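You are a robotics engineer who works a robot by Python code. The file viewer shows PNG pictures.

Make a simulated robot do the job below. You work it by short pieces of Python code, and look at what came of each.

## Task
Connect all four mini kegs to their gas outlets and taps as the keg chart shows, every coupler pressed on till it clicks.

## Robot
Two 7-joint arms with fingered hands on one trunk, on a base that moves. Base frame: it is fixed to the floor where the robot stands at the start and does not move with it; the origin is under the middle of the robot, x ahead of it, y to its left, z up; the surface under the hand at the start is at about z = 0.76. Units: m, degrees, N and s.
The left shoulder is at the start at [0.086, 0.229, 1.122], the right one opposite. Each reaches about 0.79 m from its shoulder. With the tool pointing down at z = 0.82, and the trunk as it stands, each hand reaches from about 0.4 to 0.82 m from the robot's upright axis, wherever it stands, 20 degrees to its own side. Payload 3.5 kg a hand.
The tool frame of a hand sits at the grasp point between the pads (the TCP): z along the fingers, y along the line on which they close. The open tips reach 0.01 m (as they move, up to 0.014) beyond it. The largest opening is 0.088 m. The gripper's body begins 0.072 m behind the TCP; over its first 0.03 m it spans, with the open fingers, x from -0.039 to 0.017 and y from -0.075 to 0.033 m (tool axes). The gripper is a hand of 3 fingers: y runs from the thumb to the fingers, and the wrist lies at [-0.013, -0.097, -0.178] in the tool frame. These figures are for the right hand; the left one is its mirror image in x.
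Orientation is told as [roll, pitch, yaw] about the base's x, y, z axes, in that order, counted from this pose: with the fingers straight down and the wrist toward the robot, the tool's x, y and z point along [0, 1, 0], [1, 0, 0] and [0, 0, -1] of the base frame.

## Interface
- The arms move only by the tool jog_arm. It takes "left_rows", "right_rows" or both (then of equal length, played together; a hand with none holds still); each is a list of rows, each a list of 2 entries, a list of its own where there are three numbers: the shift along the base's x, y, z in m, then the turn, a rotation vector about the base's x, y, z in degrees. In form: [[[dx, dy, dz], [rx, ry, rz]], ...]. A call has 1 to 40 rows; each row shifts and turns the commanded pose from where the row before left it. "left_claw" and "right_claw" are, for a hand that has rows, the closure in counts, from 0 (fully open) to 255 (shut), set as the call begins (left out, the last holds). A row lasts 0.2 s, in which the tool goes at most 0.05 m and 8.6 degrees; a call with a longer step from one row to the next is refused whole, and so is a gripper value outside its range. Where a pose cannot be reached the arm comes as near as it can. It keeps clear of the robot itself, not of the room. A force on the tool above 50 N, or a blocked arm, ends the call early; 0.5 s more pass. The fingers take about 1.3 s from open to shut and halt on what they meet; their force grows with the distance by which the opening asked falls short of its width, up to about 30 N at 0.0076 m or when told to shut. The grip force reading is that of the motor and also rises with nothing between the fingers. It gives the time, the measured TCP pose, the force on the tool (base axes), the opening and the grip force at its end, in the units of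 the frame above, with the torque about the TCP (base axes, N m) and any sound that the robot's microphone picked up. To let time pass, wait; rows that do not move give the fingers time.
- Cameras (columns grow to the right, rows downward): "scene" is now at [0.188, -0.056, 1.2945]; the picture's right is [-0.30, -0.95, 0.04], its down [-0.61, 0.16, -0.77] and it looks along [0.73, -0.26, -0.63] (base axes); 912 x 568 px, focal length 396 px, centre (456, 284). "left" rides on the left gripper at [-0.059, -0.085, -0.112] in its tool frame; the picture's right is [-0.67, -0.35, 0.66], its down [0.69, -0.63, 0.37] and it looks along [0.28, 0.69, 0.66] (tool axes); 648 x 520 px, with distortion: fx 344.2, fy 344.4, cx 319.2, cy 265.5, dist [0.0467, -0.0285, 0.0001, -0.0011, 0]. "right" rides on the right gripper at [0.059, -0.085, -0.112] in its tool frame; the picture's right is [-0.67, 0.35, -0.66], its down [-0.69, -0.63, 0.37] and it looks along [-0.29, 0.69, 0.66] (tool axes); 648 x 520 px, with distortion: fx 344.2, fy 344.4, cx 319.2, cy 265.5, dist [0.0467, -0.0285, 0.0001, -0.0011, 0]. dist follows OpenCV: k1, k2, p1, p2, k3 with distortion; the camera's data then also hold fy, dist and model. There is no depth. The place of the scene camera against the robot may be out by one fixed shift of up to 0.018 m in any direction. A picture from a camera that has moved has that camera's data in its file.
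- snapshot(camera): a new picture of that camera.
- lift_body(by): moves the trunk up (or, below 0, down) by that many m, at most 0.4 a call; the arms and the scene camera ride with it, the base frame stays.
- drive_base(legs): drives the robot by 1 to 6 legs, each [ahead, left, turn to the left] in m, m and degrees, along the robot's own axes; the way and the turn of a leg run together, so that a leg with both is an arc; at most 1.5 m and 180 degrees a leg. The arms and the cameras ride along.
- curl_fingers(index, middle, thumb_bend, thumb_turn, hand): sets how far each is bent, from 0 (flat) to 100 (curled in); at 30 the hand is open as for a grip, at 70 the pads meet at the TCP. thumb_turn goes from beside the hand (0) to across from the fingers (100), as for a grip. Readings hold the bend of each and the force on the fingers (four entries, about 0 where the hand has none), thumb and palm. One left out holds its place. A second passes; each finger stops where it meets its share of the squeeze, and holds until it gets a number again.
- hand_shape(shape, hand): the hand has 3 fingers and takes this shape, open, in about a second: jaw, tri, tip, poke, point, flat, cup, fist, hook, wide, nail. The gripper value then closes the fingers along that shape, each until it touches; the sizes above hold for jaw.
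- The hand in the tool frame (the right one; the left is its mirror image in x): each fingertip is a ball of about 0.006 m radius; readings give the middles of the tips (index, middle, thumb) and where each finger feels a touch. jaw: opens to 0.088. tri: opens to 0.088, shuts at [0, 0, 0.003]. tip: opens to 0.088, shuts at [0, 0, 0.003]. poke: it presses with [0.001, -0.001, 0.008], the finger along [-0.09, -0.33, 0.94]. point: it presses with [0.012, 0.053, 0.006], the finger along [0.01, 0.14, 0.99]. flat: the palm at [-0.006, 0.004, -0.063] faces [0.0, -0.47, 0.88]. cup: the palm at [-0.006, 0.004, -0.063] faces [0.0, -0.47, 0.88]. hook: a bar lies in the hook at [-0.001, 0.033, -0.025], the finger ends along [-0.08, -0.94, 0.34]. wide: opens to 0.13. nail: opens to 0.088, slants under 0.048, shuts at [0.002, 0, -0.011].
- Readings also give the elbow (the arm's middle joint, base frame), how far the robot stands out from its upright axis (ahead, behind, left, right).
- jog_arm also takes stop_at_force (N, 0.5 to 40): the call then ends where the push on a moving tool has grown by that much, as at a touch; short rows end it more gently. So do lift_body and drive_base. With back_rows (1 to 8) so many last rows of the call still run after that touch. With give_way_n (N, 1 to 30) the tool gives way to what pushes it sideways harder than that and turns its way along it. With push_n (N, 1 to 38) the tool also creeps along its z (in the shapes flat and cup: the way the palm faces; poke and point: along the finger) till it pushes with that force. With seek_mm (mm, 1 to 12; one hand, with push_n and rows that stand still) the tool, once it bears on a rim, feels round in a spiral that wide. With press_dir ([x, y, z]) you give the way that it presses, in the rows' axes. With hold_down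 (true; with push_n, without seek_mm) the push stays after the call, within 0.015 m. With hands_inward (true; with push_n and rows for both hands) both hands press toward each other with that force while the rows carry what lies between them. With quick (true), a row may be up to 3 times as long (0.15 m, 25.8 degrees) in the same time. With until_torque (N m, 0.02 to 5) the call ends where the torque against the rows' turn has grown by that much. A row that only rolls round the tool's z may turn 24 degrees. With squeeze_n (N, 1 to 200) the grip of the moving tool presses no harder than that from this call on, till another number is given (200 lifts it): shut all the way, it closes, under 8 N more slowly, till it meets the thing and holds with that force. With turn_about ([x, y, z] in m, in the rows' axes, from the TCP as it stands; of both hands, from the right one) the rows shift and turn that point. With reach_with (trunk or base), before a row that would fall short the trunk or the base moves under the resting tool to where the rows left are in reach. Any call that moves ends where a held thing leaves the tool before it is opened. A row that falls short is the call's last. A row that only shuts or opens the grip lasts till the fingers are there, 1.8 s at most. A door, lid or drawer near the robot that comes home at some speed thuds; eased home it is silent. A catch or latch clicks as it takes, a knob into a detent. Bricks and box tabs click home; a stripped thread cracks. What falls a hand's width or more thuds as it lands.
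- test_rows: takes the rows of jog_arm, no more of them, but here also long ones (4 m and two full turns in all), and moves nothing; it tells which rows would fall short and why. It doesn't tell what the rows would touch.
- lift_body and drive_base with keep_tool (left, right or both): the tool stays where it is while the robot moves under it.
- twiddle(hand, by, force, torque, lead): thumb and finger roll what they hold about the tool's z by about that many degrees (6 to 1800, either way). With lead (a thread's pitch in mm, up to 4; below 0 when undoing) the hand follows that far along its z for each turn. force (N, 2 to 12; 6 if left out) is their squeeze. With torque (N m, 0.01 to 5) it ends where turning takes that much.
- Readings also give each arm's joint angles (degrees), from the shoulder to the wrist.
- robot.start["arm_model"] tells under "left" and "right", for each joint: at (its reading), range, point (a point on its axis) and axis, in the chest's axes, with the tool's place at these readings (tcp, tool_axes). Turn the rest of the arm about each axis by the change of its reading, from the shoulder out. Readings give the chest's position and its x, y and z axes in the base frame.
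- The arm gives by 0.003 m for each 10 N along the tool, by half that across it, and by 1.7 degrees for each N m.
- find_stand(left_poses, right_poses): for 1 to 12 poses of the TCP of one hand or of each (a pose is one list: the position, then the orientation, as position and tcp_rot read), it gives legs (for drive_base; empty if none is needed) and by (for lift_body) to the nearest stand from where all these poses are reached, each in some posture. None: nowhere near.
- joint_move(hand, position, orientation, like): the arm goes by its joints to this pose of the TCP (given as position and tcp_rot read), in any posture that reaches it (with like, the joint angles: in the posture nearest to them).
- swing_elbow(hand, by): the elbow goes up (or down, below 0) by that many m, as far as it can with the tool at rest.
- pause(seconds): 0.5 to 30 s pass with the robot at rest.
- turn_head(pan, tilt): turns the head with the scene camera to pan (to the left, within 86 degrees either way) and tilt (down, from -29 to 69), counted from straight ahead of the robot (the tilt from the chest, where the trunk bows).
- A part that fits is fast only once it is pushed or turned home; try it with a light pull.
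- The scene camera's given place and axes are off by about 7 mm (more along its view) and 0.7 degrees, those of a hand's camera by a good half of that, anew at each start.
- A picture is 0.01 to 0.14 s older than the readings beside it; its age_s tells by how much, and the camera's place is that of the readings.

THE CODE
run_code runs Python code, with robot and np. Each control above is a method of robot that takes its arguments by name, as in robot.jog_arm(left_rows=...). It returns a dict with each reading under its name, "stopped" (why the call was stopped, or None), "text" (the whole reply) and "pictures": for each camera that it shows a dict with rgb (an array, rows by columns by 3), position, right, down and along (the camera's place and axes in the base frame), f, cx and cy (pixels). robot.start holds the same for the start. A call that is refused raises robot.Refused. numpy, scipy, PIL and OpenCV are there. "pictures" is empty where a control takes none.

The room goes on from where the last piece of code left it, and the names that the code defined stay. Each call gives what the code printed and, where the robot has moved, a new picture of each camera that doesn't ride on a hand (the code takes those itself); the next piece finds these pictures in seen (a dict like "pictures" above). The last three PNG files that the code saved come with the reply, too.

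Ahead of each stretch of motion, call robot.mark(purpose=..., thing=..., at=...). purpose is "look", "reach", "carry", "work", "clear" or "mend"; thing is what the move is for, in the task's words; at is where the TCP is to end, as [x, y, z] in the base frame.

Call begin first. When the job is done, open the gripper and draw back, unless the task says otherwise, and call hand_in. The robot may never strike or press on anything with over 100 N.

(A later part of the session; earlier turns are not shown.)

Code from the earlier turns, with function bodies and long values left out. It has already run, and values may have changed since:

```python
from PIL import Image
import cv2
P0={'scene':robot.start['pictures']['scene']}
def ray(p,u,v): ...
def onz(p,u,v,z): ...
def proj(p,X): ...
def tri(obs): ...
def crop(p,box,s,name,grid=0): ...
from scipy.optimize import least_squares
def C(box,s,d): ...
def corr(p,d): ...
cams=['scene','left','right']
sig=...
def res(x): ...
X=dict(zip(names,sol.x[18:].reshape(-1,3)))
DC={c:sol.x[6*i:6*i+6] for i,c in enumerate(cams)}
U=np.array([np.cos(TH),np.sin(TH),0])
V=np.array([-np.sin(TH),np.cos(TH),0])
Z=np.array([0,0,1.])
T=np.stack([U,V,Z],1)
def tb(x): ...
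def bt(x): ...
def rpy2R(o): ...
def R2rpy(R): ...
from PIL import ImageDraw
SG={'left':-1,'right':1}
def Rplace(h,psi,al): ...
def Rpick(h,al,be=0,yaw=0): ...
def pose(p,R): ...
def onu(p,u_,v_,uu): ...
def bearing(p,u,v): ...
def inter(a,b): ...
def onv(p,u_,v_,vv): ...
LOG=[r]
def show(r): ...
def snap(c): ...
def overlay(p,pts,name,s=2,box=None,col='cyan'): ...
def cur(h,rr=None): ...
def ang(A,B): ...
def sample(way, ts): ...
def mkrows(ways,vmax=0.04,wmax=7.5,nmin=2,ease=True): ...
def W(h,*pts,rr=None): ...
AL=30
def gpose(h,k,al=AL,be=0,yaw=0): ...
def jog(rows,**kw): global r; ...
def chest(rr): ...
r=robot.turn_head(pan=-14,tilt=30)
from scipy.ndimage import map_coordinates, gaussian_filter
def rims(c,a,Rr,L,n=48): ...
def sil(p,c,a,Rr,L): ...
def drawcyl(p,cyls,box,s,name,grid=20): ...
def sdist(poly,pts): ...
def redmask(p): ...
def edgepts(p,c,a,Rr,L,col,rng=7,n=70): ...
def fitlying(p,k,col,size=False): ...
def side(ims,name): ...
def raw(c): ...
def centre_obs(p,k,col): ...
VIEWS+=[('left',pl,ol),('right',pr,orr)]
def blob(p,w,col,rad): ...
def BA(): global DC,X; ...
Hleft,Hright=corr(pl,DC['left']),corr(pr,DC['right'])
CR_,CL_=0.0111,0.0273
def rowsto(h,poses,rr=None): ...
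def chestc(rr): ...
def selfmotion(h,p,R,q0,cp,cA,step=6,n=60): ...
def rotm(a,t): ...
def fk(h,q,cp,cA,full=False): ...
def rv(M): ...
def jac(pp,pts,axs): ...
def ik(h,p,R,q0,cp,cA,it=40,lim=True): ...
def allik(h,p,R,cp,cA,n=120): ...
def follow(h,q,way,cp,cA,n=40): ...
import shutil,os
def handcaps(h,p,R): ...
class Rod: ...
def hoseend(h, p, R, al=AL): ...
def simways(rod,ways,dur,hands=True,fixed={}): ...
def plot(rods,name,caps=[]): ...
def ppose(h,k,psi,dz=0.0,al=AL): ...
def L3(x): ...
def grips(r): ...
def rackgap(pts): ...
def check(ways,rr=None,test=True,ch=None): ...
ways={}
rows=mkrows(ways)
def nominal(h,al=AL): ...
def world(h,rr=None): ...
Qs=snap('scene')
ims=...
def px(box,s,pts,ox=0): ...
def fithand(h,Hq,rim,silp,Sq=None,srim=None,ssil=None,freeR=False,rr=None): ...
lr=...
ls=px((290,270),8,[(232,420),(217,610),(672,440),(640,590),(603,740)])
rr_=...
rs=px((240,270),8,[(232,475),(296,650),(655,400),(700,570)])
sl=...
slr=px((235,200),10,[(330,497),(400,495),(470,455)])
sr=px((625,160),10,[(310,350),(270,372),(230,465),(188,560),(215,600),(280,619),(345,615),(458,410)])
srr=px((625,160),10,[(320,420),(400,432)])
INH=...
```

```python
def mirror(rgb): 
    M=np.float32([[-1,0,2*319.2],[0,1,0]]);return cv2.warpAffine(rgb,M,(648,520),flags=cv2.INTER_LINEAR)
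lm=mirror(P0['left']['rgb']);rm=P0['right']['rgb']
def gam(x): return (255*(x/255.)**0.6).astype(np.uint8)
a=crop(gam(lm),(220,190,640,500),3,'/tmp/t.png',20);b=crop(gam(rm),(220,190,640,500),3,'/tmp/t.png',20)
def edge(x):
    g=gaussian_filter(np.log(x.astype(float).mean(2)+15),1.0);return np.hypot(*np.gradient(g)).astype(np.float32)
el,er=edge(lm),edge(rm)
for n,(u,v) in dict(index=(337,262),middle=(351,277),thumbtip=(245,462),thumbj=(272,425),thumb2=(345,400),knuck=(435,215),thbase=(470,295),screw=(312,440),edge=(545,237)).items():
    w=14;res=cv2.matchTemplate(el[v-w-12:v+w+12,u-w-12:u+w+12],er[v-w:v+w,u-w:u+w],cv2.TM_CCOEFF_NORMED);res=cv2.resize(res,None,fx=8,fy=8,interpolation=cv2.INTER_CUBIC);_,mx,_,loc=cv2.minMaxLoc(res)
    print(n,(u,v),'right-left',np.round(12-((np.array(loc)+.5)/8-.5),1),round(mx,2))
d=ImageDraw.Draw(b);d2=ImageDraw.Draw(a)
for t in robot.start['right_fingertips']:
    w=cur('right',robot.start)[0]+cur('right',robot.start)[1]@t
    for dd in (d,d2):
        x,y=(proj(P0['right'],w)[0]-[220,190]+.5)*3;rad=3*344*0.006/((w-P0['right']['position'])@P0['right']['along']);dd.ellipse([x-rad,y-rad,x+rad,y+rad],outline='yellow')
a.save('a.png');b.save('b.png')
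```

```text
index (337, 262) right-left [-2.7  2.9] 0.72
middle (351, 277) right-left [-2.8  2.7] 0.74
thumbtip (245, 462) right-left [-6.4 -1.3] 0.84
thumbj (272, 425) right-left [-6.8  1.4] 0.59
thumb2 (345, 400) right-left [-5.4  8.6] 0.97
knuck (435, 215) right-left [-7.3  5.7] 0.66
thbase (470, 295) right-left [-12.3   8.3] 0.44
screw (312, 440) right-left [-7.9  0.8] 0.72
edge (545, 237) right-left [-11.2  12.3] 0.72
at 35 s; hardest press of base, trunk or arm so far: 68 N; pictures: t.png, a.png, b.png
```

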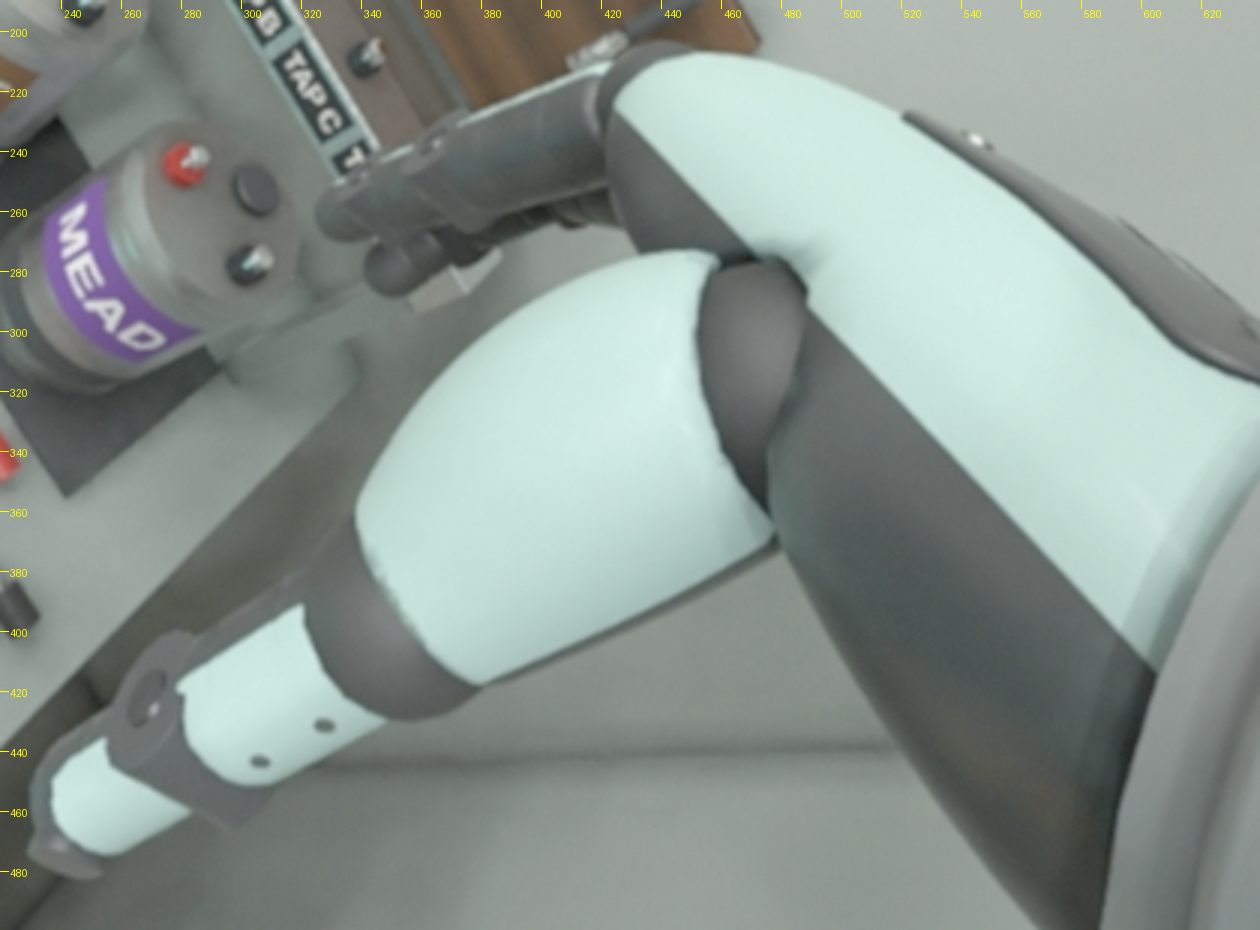

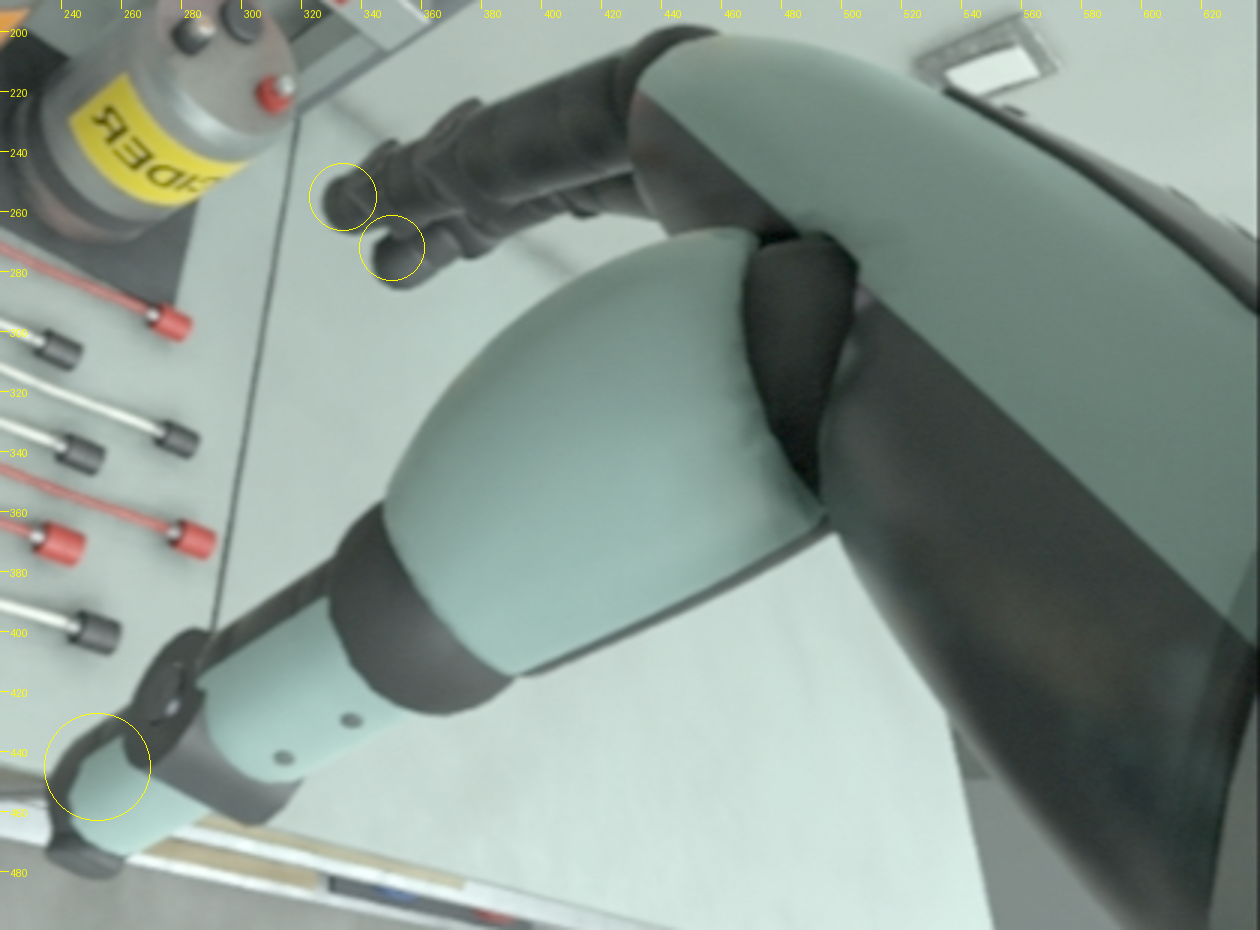

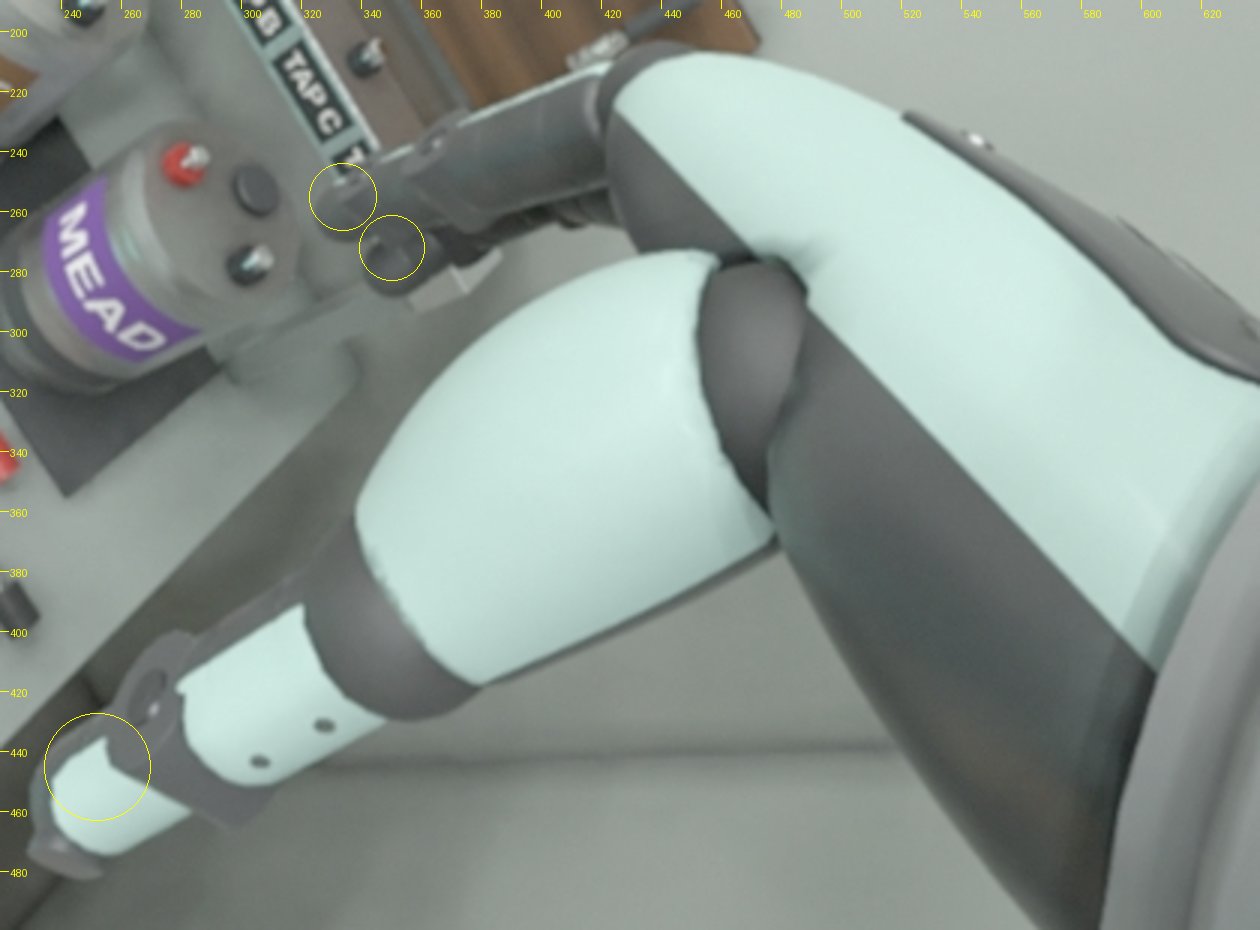

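```python
pl2,pr2,ps2=raw('left'),raw('right'),raw('scene')
def fitpost(p,k,col,size=False,quiet=False,pr=0.0115,pl=0.010):
    c=X[k+'c'].copy();x=np.array([0,0,pr*1000,pl*1000.])
    def mk(x): return (c+(x[0]*U+x[1]*V)/1000,Z,x[2]/1000 if size else pr,x[3]/1000 if size else pl)
    for rng in (6,4,3):
        E=edgepts(p,*mk(x),col,rng,50)
        top=proj(p,np.array([mk(x)[0]+0.004*Z,mk(x)[0]+0.02*Z]));ax=top[1]-top[0];ax/=np.linalg.norm(ax);rad=p['f']*0.008/((c-p['position'])@p['along'])
        d=E-top[0];E=E[~((d@ax>0)&(abs(d@[ax[1],-ax[0]])<rad))]
        s=least_squares(lambda x:sdist(sil(p,*mk(x)),E),x,loss='cauchy',f_scale=0.5,jac=lambda x:np.array([(sdist(sil(p,*mk(x+e*.05)),E)-sdist(sil(p,*mk(x-e*.05)),E))/.1 for e in np.eye(4)]).T);x=s.x
    if not quiet: print(k,'du,dv,R,L',np.round(x,2),'n',len(E),'med',np.round(np.median(abs(s.fun)),2))
    return mk(x)
ql,qr=corr(pl2,DC['left']),corr(pr2,DC['right'])
ol={k+'c':tuple(proj(ql,fitpost(ql,k,'red',True)[0])[0]) for k in ('G1','G3','G4','CR','GR')};ol['L8']=centre_obs(ql,'L8','red')
orr={k+'c':tuple(proj(qr,fitpost(qr,k,'red',True)[0])[0]) for k in ('SR',)};orr['R8']=centre_obs(qr,'R8','red')
ol.update({k:(x/2-.5,y/2-.5) for k,(x,y) in dict(CBc=(767,568),GBc=(1209,746)).items()})
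orr.update({k:(x/2-.5,y/2-.5) for k,(x,y) in dict(TAc=(230,431),TBc=(367,378),TCc=(499,331),TDc=(623,285),SBc=(348,638)).items()})
VIEWS+=[('left',pl2,ol),('right',pr2,orr)]
MF=[((284,758),(260,762),.095),((351,720),(325,725),.088),((198,688),(178,690),.105),((330,597),(304,605),.09),((757,235),(716,258),.075),((822,515),(774,535),.062),((643,92),(614,108),.115),((946,90),(904,116),.085),((515,677),(483,685),.078)]
MF=[(px((220,190),3,[a])[0],px((220,190),3,[b])[0],d) for a,b,d in MF]+[(np.array([336.7,257.3]),np.array([334.,260.2]),.182),(np.array([353.3,275.8]),np.array([350.5,278.5]),.187)]
camT=dict(position=np.zeros(3),right=np.array([1.,0,0]),down=np.array([0,1.,0]),along=np.array([0,0,1.]),f=344.2,fy=344.4,cx=319.2,cy=265.5,dist=P0['left']['dist'])
def BA(show_=True):
    global DC,X
    names=[k for k in X if sum(k in v[2] for v in VIEWS)>=2];nv=len(VIEWS);n0=18+6*nv;nm=len(MF)
    rays=[ray(camT,*m[1])[1] for m in MF]
    def res(x):
        out=[];Xs=dict(zip(names,x[n0+nm:].reshape(-1,3)))
        for i,c in enumerate(cams): out+=list(x[6*i:6*i+6]/sig[c])
        for j,(c,p,o) in enumerate(VIEWS):
            i=cams.index(c);e=x[18+6*j:24+6*j];q=corr(p,x[6*i:6*i+6]+e);out+=list(e/np.array([.0005]*3+[.001]*3)/(2 if c=='scene' else 1))
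            ks=[k for k in o if k in Xs];out+=list(((proj(q,np.array([Xs[k] for k in ks]))-np.array([o[k] for k in ks]))/0.6).ravel())
        zs=np.array([Xs[k][2] for k in names if k[0] in 'LR' and k[1].isdigit()]);out+=list((zs-zs.mean())/0.0003);out.append((zs.mean()-0.7712)/0.0012)
        for grp in (['G1c','G2c','G3c','G4c','TAc','TBc','TCc','TDc'],['CRc','CBc','GRc','GBc','SRc','SBc','MRc','MBc']):
            zs=np.array([Xs[k][2] for k in grp]);out+=list((zs-zs.mean())/0.0005)
        qr_=corr(camT,x[12:18]);ql_=corr(camT,x[6:12]*[-1,1,1,1,-1,-1]);A=np.stack([qr_['right'],qr_['down'],qr_['along']],1)
        for m,d,ls in zip(MF,rays,x[n0:n0+nm]):
            w=qr_['position']+A@d/d[2]*m[2]*np.exp(ls);out+=list((proj(ql_,w)[0]-m[0])/0.6)+[ls/(0.15 if m[2]<.15 else .02)]
        q=corr(P0['right'],x[12:18]);p_,R_=cur('right',robot.start)
        for t,m in zip(robot.start['right_fingertips'],MF[-2:]): out+=list((proj(q,p_+R_@t)[0]-m[1])/2.5)
        for k,w,sd in KNOWN: out+=list(tb(Xs[k]-w)/sd)
        return np.array(out)
    s=least_squares(res,np.r_[np.concatenate([DC[c] for c in cams]),np.zeros(6*nv+nm),np.array([X[k] for k in names]).ravel()],loss='soft_l1',x_scale=np.r_[np.ones(n0)*.002,np.ones(nm)*.1,np.ones(3*len(names))*.002],max_nfev=25)
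    print('rms',np.sqrt(np.mean(s.fun**2)));print(np.round(s.x[:18].reshape(3,6),4))
    DC={c:s.x[6*i:6*i+6] for i,c in enumerate(cams)}
    for k,w in zip(names,s.x[n0+nm:].reshape(-1,3)):
        if show_ and (k[-1]=='c' or k[1].isdigit() and k[0] in 'LR'): print(k,np.round(tb(w),4),np.round(tb(w-X[k])*1000,1))
        X[k]=w
KNOWN=[]
BA()
```

```text
G1 du,dv,R,L [-0.37  2.12 11.23  9.65] n 38 med 0.25
G3 du,dv,R,L [-1.59  1.04 11.31  9.22] n 39 med 0.2
G4 du,dv,R,L [-0.85  0.31 11.5   9.46] n 40 med 0.22
CR du,dv,R,L [-2.69  0.82 11.24 10.49] n 39 med 0.36
GR du,dv,R,L [-2.29  0.64 11.65  9.46] n 39 med 0.21
L8 du,dv mm, yaw, R, L [-0.14  3.46 -1.11 10.89 22.57] n 70 med 0.13
SR du,dv,R,L [-4.84  1.09 11.2   9.72] n 40 med 0.16
R8 du,dv mm, yaw, R, L [-2.08  3.1  -1.32 10.84 24.03] n 68 med 0.13
rms 0.49839188722295097
[[ 0.0093  0.0062 -0.0042  0.0058 -0.0204 -0.0057]
 [ 0.0025 -0.0006  0.0031  0.0032 -0.0029  0.0004]
 [ 0.0001 -0.0022  0.001   0.0019 -0.0042 -0.0058]]
G1c [0.9389 0.301  1.0162] [-1.8  1.   0.1]
G2c [0.9411 0.2264 1.0162] [-1.9  0.9  0.2]
G3c [0.94   0.1514 1.0162] [-1.9  1.   0.1]
G4c [0.9403 0.0763 1.0163] [-2.   1.1  0.2]
TAc [ 0.9423 -0.0938  1.0161] [-1.   1.6 -0. ]
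TBc [ 0.943  -0.1684  1.0165] [-0.8  2.2  0.4]
TCc [ 0.943  -0.2433  1.0163] [-0.7  2.3  0.2]
CRc [0.8001 0.2958 0.9617] [-2.4 -0.1  0.3]
CBc [0.8011 0.2254 0.9616] [-2.5  0.1  0.3]
GRc [0.8006 0.1158 0.9617] [-1.7  0.4  0.3]
GBc [0.8009 0.0456 0.9618] [-1.   0.8  0.4]
SRc [ 0.8011 -0.064   0.9614] [-1.1  1.1 -0. ]
SBc [ 0.8015 -0.1342  0.9617] [-1.1  1.8  0.4]
MRc [ 0.8021 -0.2437  0.9616] [-0.3  1.9  0.2]
MBc [ 0.8034 -0.3136  0.9616] [-0.1  2.1  0.2]
L1 [0.4451 0.2671 0.772 ] [ 0.  -0.  -1.1]
L2 [0.491  0.3613 0.772 ] [-0.2  0.1 -1.1]
L3 [0.5351 0.3209 0.772 ] [-0.1  0.2 -1.1]
L4 [0.5704 0.4232 0.772 ] [-0.3  0.4 -1.1]
L5 [0.5975 0.3194 0.772 ] [-0.   0.5 -1.1]
L6 [0.6366 0.3927 0.772 ] [-0.2  0.7 -1.1]
L7 [0.6615 0.2822 0.772 ] [ 0.1  0.7 -1.1]
L8 [0.7237 0.3665 0.7719] [ 0.8  1.8 -1.2]
R2 [ 0.4931 -0.3404  0.7719] [ 1.7  0.6 -1.1]
R3 [ 0.5385 -0.3825  0.772 ] [ 2.   0.6 -1.1]
R4 [ 0.5714 -0.2803  0.772 ] [ 1.5  0.8 -1.1]
R5 [ 0.6002 -0.383   0.772 ] [ 1.9  0.9 -1.1]
R6 [ 0.6329 -0.3089  0.7719] [ 1.7  0.9 -1.1]
R7 [ 0.6641 -0.4195  0.7719] [ 1.9  1.  -1.1]
R8 [ 0.7059 -0.3374  0.772 ] [ 1.7  1.3 -1.1]
R1 [ 0.4414 -0.4357  0.772 ] [ 2.4  0.2 -1.1]
TDc [ 0.9426 -0.3178  1.0163] [-0.5  2.6  0.3]
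at 35 s; hardest press of base, trunk or arm so far: 68 N; pictures: none, as the robot has not moved
```

```python
CR_,CL_=0.0115,0.028
Hleft,Hright,Qs=corr(pl2,DC['left']),corr(pr2,DC['right']),corr(ps2,DC['scene'])
INH={h:nominal(h) for h in ('left','right')}
fithand('left',Hleft,lr,ls,Qs,slr,sl);fithand('right',Hright,rr_,rs,Qs,srr,sr)
def endnow(h):
    c,a=world(h);s_=cur(h)[1][:,1];s_=s_-a*(s_@a);return (tb(c+a*0.021),tb(a),tb(s_/np.linalg.norm(s_)))
eL,eR=endnow('left'),endnow('right')
def archrod(eL,eR,Lg,L=0.66,N=30,tw=0.):
    rod=Rod(eL[0],eR[0],Lg=Lg,N=N,L=L);s=np.linspace(0,1,400)[:,None]
    for k in np.linspace(0.02,0.6,200):
        B=(1-s)**3*eL[0]+3*s*(1-s)**2*(eL[0]+k*eL[1])+3*s*s*(1-s)*(eR[0]+k*eR[1])+s**3*eR[0];cl=np.r_[0,np.cumsum(np.linalg.norm(np.diff(B,axis=0),axis=1))]
        if cl[-1]>=L: break
    rod.x=np.stack([np.interp(np.linspace(0,cl[-1],N+1),cl,B[:,i]) for i in range(3)],1);return rod
res={}
ims={n:crop(q,(0,0,q['rgb'].shape[1],q['rgb'].shape[0]),2,'/tmp/t.png') for n,q in (('s',Qs),('l',Hleft),('r',Hright))}
for Lg,col in ((0.11,'yellow'),(0.14,'cyan'),(0.2,'lime')):
    rod=archrod(eL,eR,Lg,N=24)
    for i in range(200): rod.step(eL,eR,[],dt=0.0004,n=40)
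    print(Lg,rod.x[12],np.abs(rod.v).max())
    for n,q in (('s',Qs),('l',Hleft),('r',Hright)):
        Wp=rod.x@T.T;Wp=Wp[(Wp-q['position'])@q['along']>0.08]
        ImageDraw.Draw(ims[n]).line([tuple(x) for x in np.clip((proj(q,Wp)+.5)*2,-3000,3000)],fill=col,width=2)
ims['s'].save('a.png');side([ims['l'].resize((900,722)),ims['r'].resize((900,722))],'b.png')
```

```text
left c [-2.1 -1.8  8.6] alpha 38.5 side 4.4 R 11.50 shift [-0.5 -0.5] rms 0.68 sd [0.2 0.5 0.6 0.6 0.6] touch [-0.6 -1.1  0.3] world axis [-0.038  0.155  0.987]
right c [ 1.  -0.2  8.2] alpha 33.3 side 4.4 R 11.50 shift [-2.7  0.9] rms 0.77 sd [0.3 0.5 0.6 0.7 0.8] touch [ 0.6  1.2 -0. ] world axis [ 0.02  -0.093  0.995]
0.11 [0.55170552 0.01244789 0.96651379] 9.599060992453789e-05
0.14 [0.57130253 0.01078728 1.16143234] 0.001279602232339713
0.2 [0.66199768 0.01082363 1.21134824] 6.719114822168019e-06
at 35 s; hardest press of base, trunk or arm so far: 68 N; pictures: t.png, a.png, b.png
```

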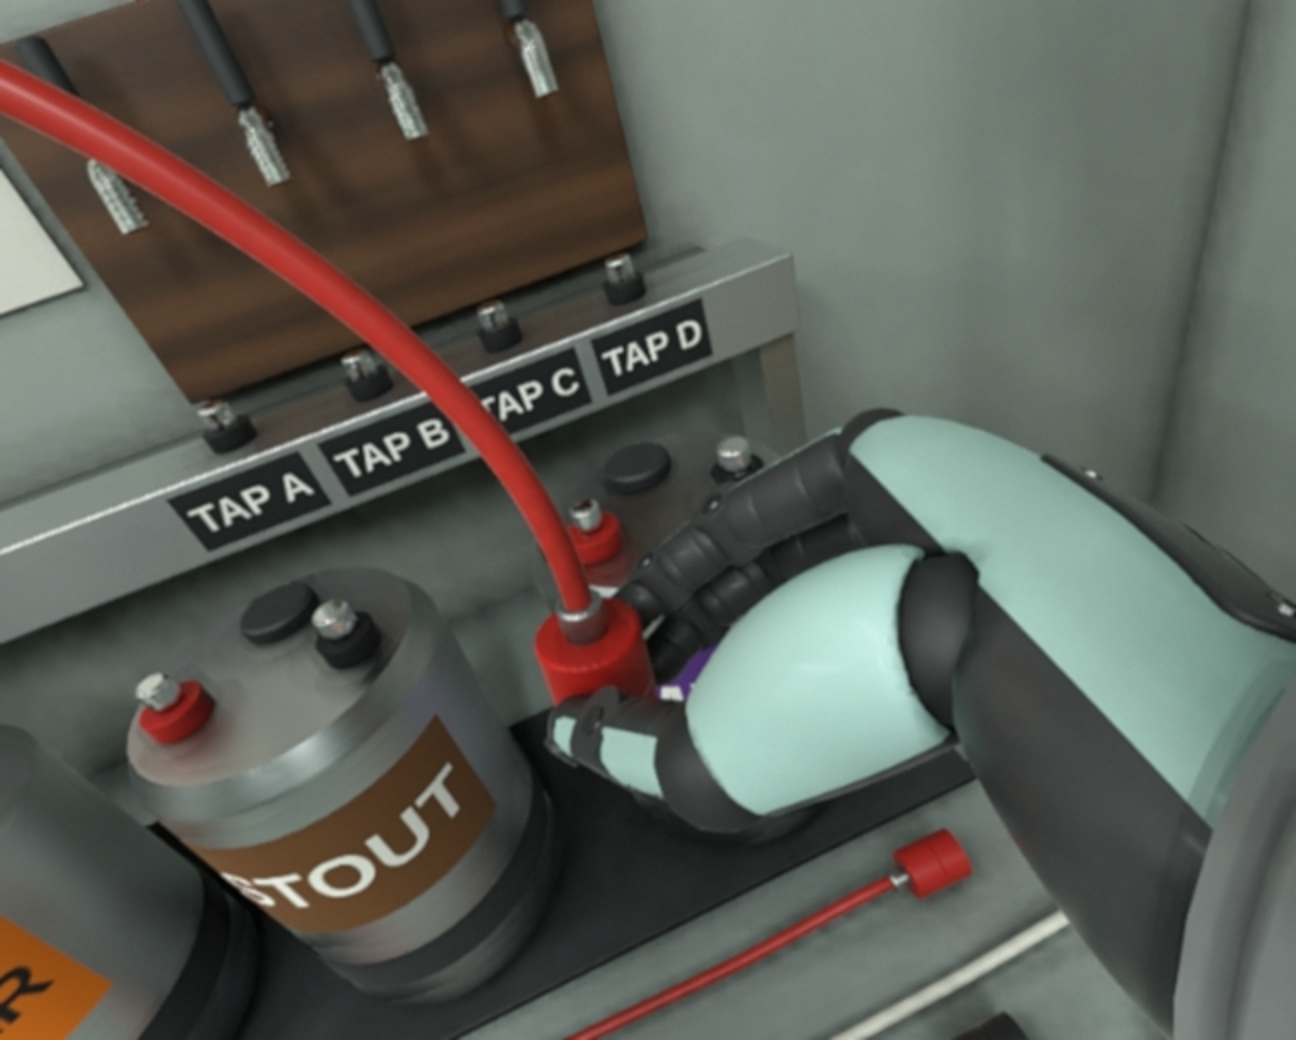

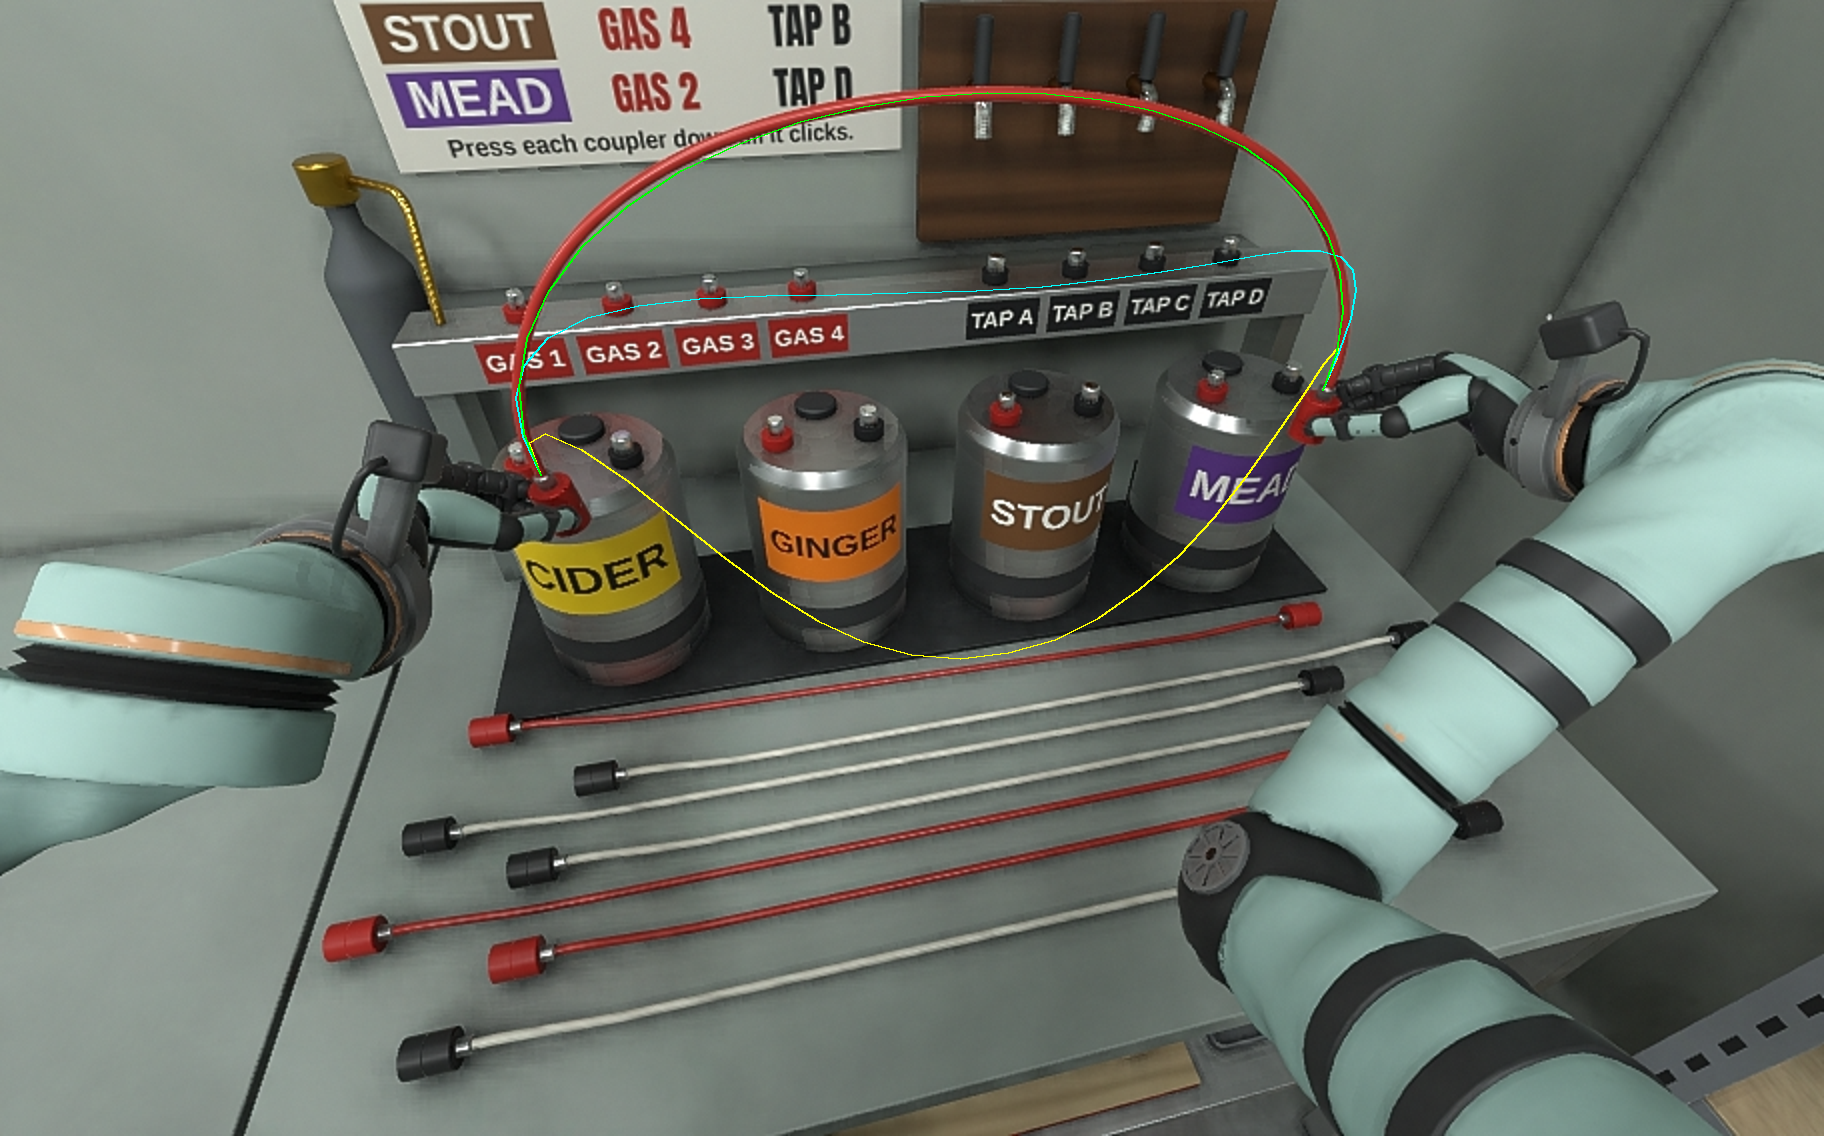

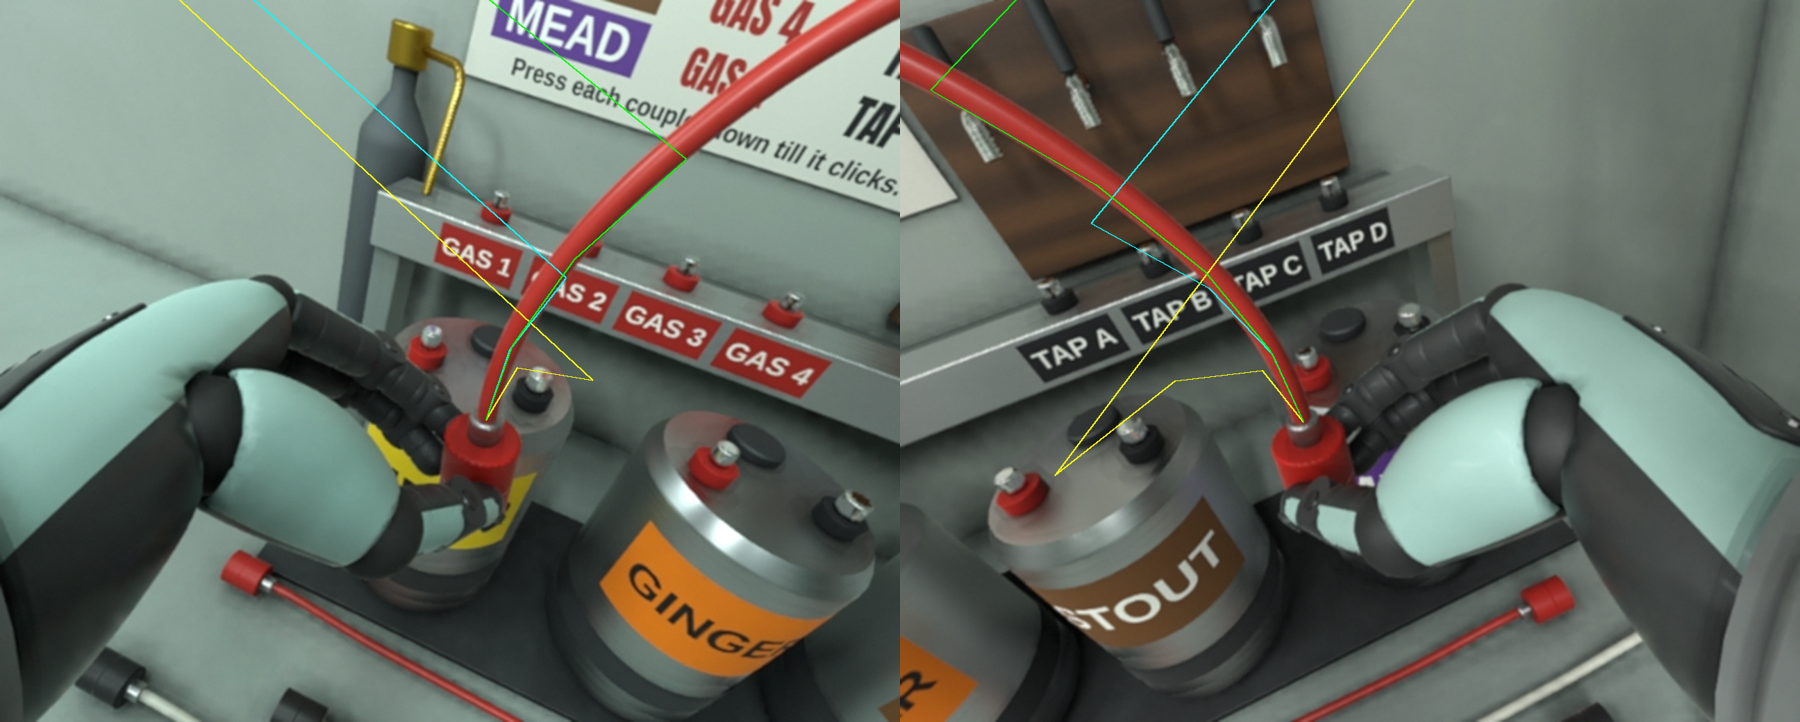

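```python
def Rvert(h,psi):
    # tool orientation that holds the coupler upright, fingers yawed psi inward
    c,a=INH[h];f=np.array([0,0,1.])-a*a[2];f/=np.linalg.norm(f);A=np.stack([f,np.cross(a,f),a],1)
    ps=np.radians(psi);F=np.cos(ps)*U+SG[h]*np.sin(ps)*V;return np.stack([F,np.cross(Z,F),Z],1)@A.T
SEAT=0.005+0.014   # coupler centre over the collar centre when home (first guess)
def over(h,k,psi,dz,off=(0,0)):
    R=Rvert(h,psi);return X[k+'c']+(SEAT+dz)*Z+off[0]*U+off[1]*V-R@INH[h][0],R
ways={'left':W('left',(1,*over('left','G2',48,0.05,(-0.16,0.01)))),'right':W('right',(1,*over('right','MR',42,0.06,(-0.075,0.0))))}
_=check(ways)
ways2={'left':W('left',(1,*over('left','G2',48,0.04))),'right':W('right',(1,*over('right','MR',42,0.04)))}
_=check(ways2)
```

```text
left end q [ 88.  47. -51.  93.  59. -83. 144.] err 0.0 elbow [0.45 0.53 1.1 ] min|q6| 83.0 minz elbow 1.05 
right end q [  65.   15.   53.   99.   49. -111.   63.] err 0.0 elbow [ 0.43 -0.11  0.93] min|q6| 111.0 minz elbow 0.91 rack gap 0.174
every row is in reach
left end q [105.  22. -69.  25.  70. -43. 105.] err 0.016 elbow [0.47 0.32 1.14] min|q6| 43.0 minz elbow 1.05 
right end q [ 68.  19.  49.  79.  40. -90.  54.] err 0.0 elbow [ 0.44 -0.12  0.95] min|q6| 90.0 minz elbow 0.91 rack gap 0.174
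left hand would fall short: row 9, 10 (row 9: the arm is stretched; short by 0.007 m and 0.0 degrees; the last pose is in reach with the trunk moved by -0.1 m; with reach_with the robot looks for a place from which the rows are in reach)
at 35 s; hardest press of base, trunk or arm so far: 68 N; pictures: scene
```

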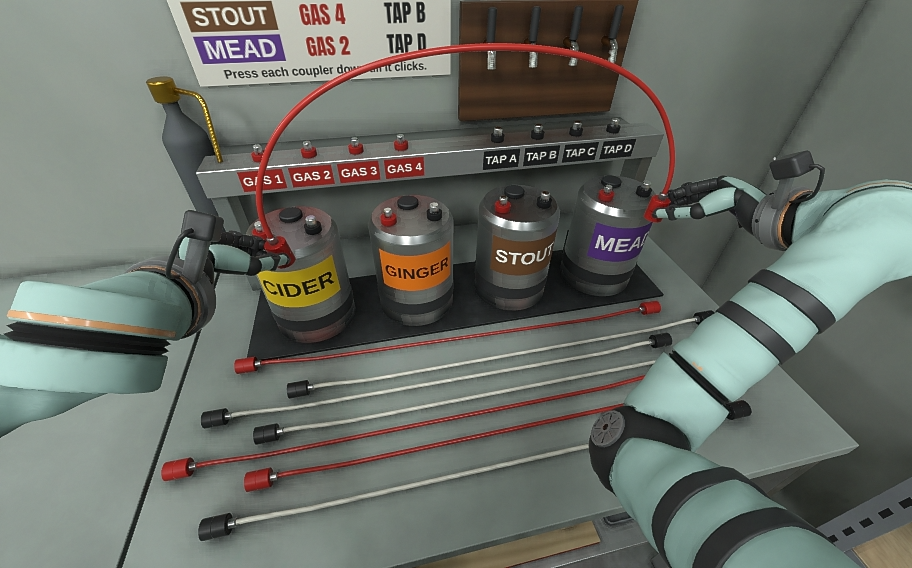

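```python
cp,cA=chestc(r);b0=tb(np.r_[r['robot x, y, heading'][:2],0]);print(b0)
JOB=dict(b=(('G2',48),('MR',42)),c=(('CR',45),('G3',45)),d=(('G4',45),('SR',45)),a=(('G1',55),('GR',45)),e=(('CB',30),('TA',50)),f=(('SB',45),('TB',35)),g=(('GB',35),('TC',55)),h=(('MB',55),('TD',40)))
for bu,bv in ((0.14,0.2),(0.14,0.13),(0.14,0.06),(0.14,0.0)):
    c2=cp+(bu-b0[0])*U+(bv-b0[1])*V;s_=''
    for j,pp in JOB.items():
        for h,(k,psi) in zip(('left','right'),pp):
            q,e,pts=ik(h,X[k+'c']+0.05*Z,Rplace(h,psi,28),[80,40,-30,80,50,-80,140] if h=='left' else [65,20,40,80,40,-90,60],c2,cA)
            s_+=' %s:%d%s'%(k,q[3],'!' if e>1e-3 else '')
    print(bu,bv,s_)
```

```text
[0.07870129 0.20104496 0.        ]
0.14 0.2  G2:60 MR:95 CR:109 G3:55 G4:21 SR:109 G1:63 GR:103 CB:101 TA:61 SB:24! TB:62 GB:72 TC:12 MB:24! TD:12
0.14 0.13  G2:65 MR:103 CR:110 G3:39 G4:48 SR:109 G1:62 GR:96 CB:107 TA:64 SB:44 TB:67 GB:87 TC:45 MB:24! TD:47
0.14 0.06  G2:66 MR:108 CR:107 G3:2! G4:60 SR:106 G1:57 GR:84 CB:111 TA:63 SB:68 TB:68 GB:98 TC:55 MB:24! TD:59
0.14 0.0  G2:63 MR:110 CR:103 G3:2! G4:65 SR:101 G1:49 GR:72 CB:111 TA:59 SB:82 TB:65 GB:104 TC:60 MB:22 TD:65
at 35 s; hardest press of base, trunk or arm so far: 68 N; pictures: none, as the robot has not moved
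```

```python
robot.mark(purpose='carry',thing='red line to GAS 2 and the Mead keg',at=L3(X['G2c']+0.06*Z))
r=robot.drive_base(legs=[[0.06,-0.068,0]]);LOG.append(r);show(r);grips(r)
ways={'left':W('left',(0.45,*over('left','G2',48,0.045,(-0.13,-0.01))),(1,*over('left','G2',48,0.028,(-0.035,0.012)))),'right':W('right',(1,*over('right','MR',42,0.045,(-0.04,-0.012))))}
_=check(ways)
```

```text
t 36.9 stopped None
left uvz [0.7204 0.1791 1.0193] rot [-59.8, -0.1, 22.2] F [ 0.3 -0.1 -0.3] open 0.0117 grip 29.7 elbow [0.48  0.532 1.034] q [73.0, 51.8, -50.1, 127.3, 51.2, -101.6, 174.5]
right uvz [ 0.7207 -0.2997  1.0206] rot [60.1, -0.2, -58.1] F [ 0.5 -0.  -0.1] open 0.0136 grip 20.6 elbow [ 0.469 -0.136  0.918] q [62.2, 11.5, 63.7, 111.9, 71.6, -135.7, 74.9]
   trunk travel left (down, up): [-0.174, 0.28]
   robot x, y, heading: [0.1721, 0.0864, -17.8]
   stands out: [0.605, 0.256, 0.451, 0.545]
   chest position: [0.2186, 0.0523, 1.0952]
   hardest press of base, trunk or arm so far: 68 N
   stops so far: 3
left open 0.0117 ff [16.7, 10.8, 0.0, 0.1, 25.9, 0.0] tips [[-0.0052, 0.0121, 0.0031], [0.008, 0.0094, 0.0029], [0.0007, -0.0152, 0.0022]] touch [[-0.0054, 0.0091, 0.0029], [0.0046, 0.0084, 0.0089], [0.0, -0.0132, 0.0032]]
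right open 0.0136 ff [14.1, 4.4, 0.0, 0.0, 16.9, 0.0] tips [[0.005, 0.0133, 0.0027], [-0.0086, 0.013, 0.0028], [-0.0017, -0.0152, 0.0018]] touch [[0.0052, 0.0099, 0.0033], [-0.009, 0.0089, 0.0047], [-0.0006, -0.0127, 0.0039]]
left end q [ 84.  47. -45.  82.  56. -72. 127.] err 0.0 elbow [0.53 0.48 1.07] min|q6| 72.0 minz elbow 1.02 
right end q [  62.    6.   53.  114.   51. -119.   68.] err 0.0 elbow [ 0.49 -0.12  0.9 ] min|q6| 119.0 minz elbow 0.9 rack gap 0.161
every row is in reach
at 37 s; hardest press of base, trunk or arm so far: 68 N; pictures: scene
```

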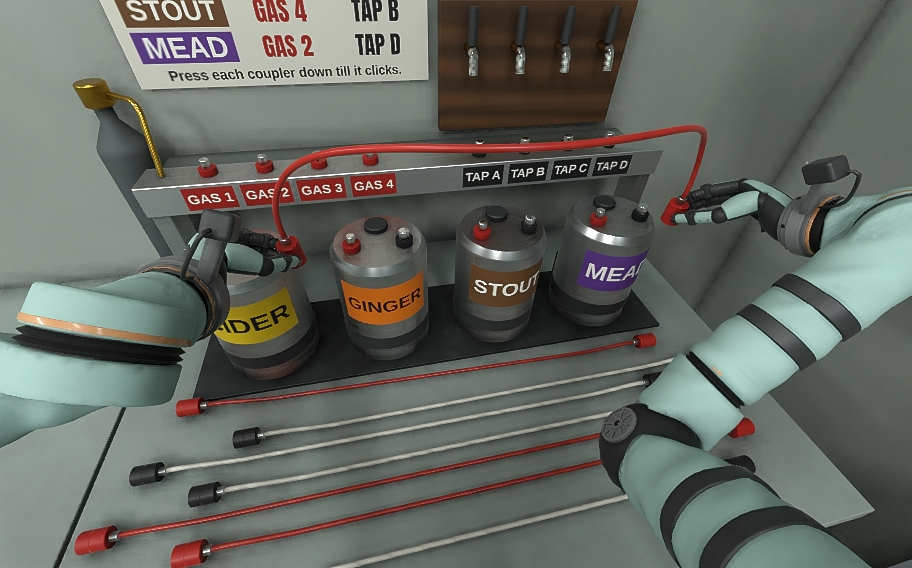

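```python
def look(name='a.png',s=8):
    global Hleft,Hright,Qs
    Hleft,Hright,Qs=snap('left'),snap('right'),snap('scene')
    ims=[drawcyl(globals()['H'+h],[(*world(h),CR_,CL_)],bx,s,'/tmp/t.png',10) for h,bx in (('left',(290,270,400,390)),('right',(240,270,350,390)))]
    os.remove('/tmp/t.png');side(ims,name)
look()
side([Image.fromarray(Hleft['rgb']).resize((900,722)),Image.fromarray(Hright['rgb']).resize((900,722))],'b.png')
eL,eR=endnow('left'),endnow('right')
im=crop(Qs,(0,0,912,568),2,'c.png')
for Lg,col in ((0.135,'yellow'),(0.145,'cyan'),(0.155,'lime')):
    rod=archrod(eL,eR,Lg,N=24);rod.x[:,0]-=0.3*(rod.x[:,2]-rod.x[0,2])
    for i in range(200): rod.step(eL,eR,[],dt=0.0005,n=40)
    print(Lg,rod.x[12],np.abs(rod.v).max())
    ImageDraw.Draw(im).line([tuple(x) for x in (proj(Qs,rod.x@T.T)+.5)*2],fill=col,width=2)
im.save('c.png')
```

```text
0.135 [ 0.60110356 -0.05774086  1.11988064] 2.6734533083311406e-05
0.145 [ 0.69380199 -0.05731433  1.19577471] 9.976908767105652e-05
0.155 [ 0.71833524 -0.05736077  1.20226787] 6.146613593728075e-06
at 38 s; hardest press of base, trunk or arm so far: 68 N; pictures: a.png, b.png, c.png
```

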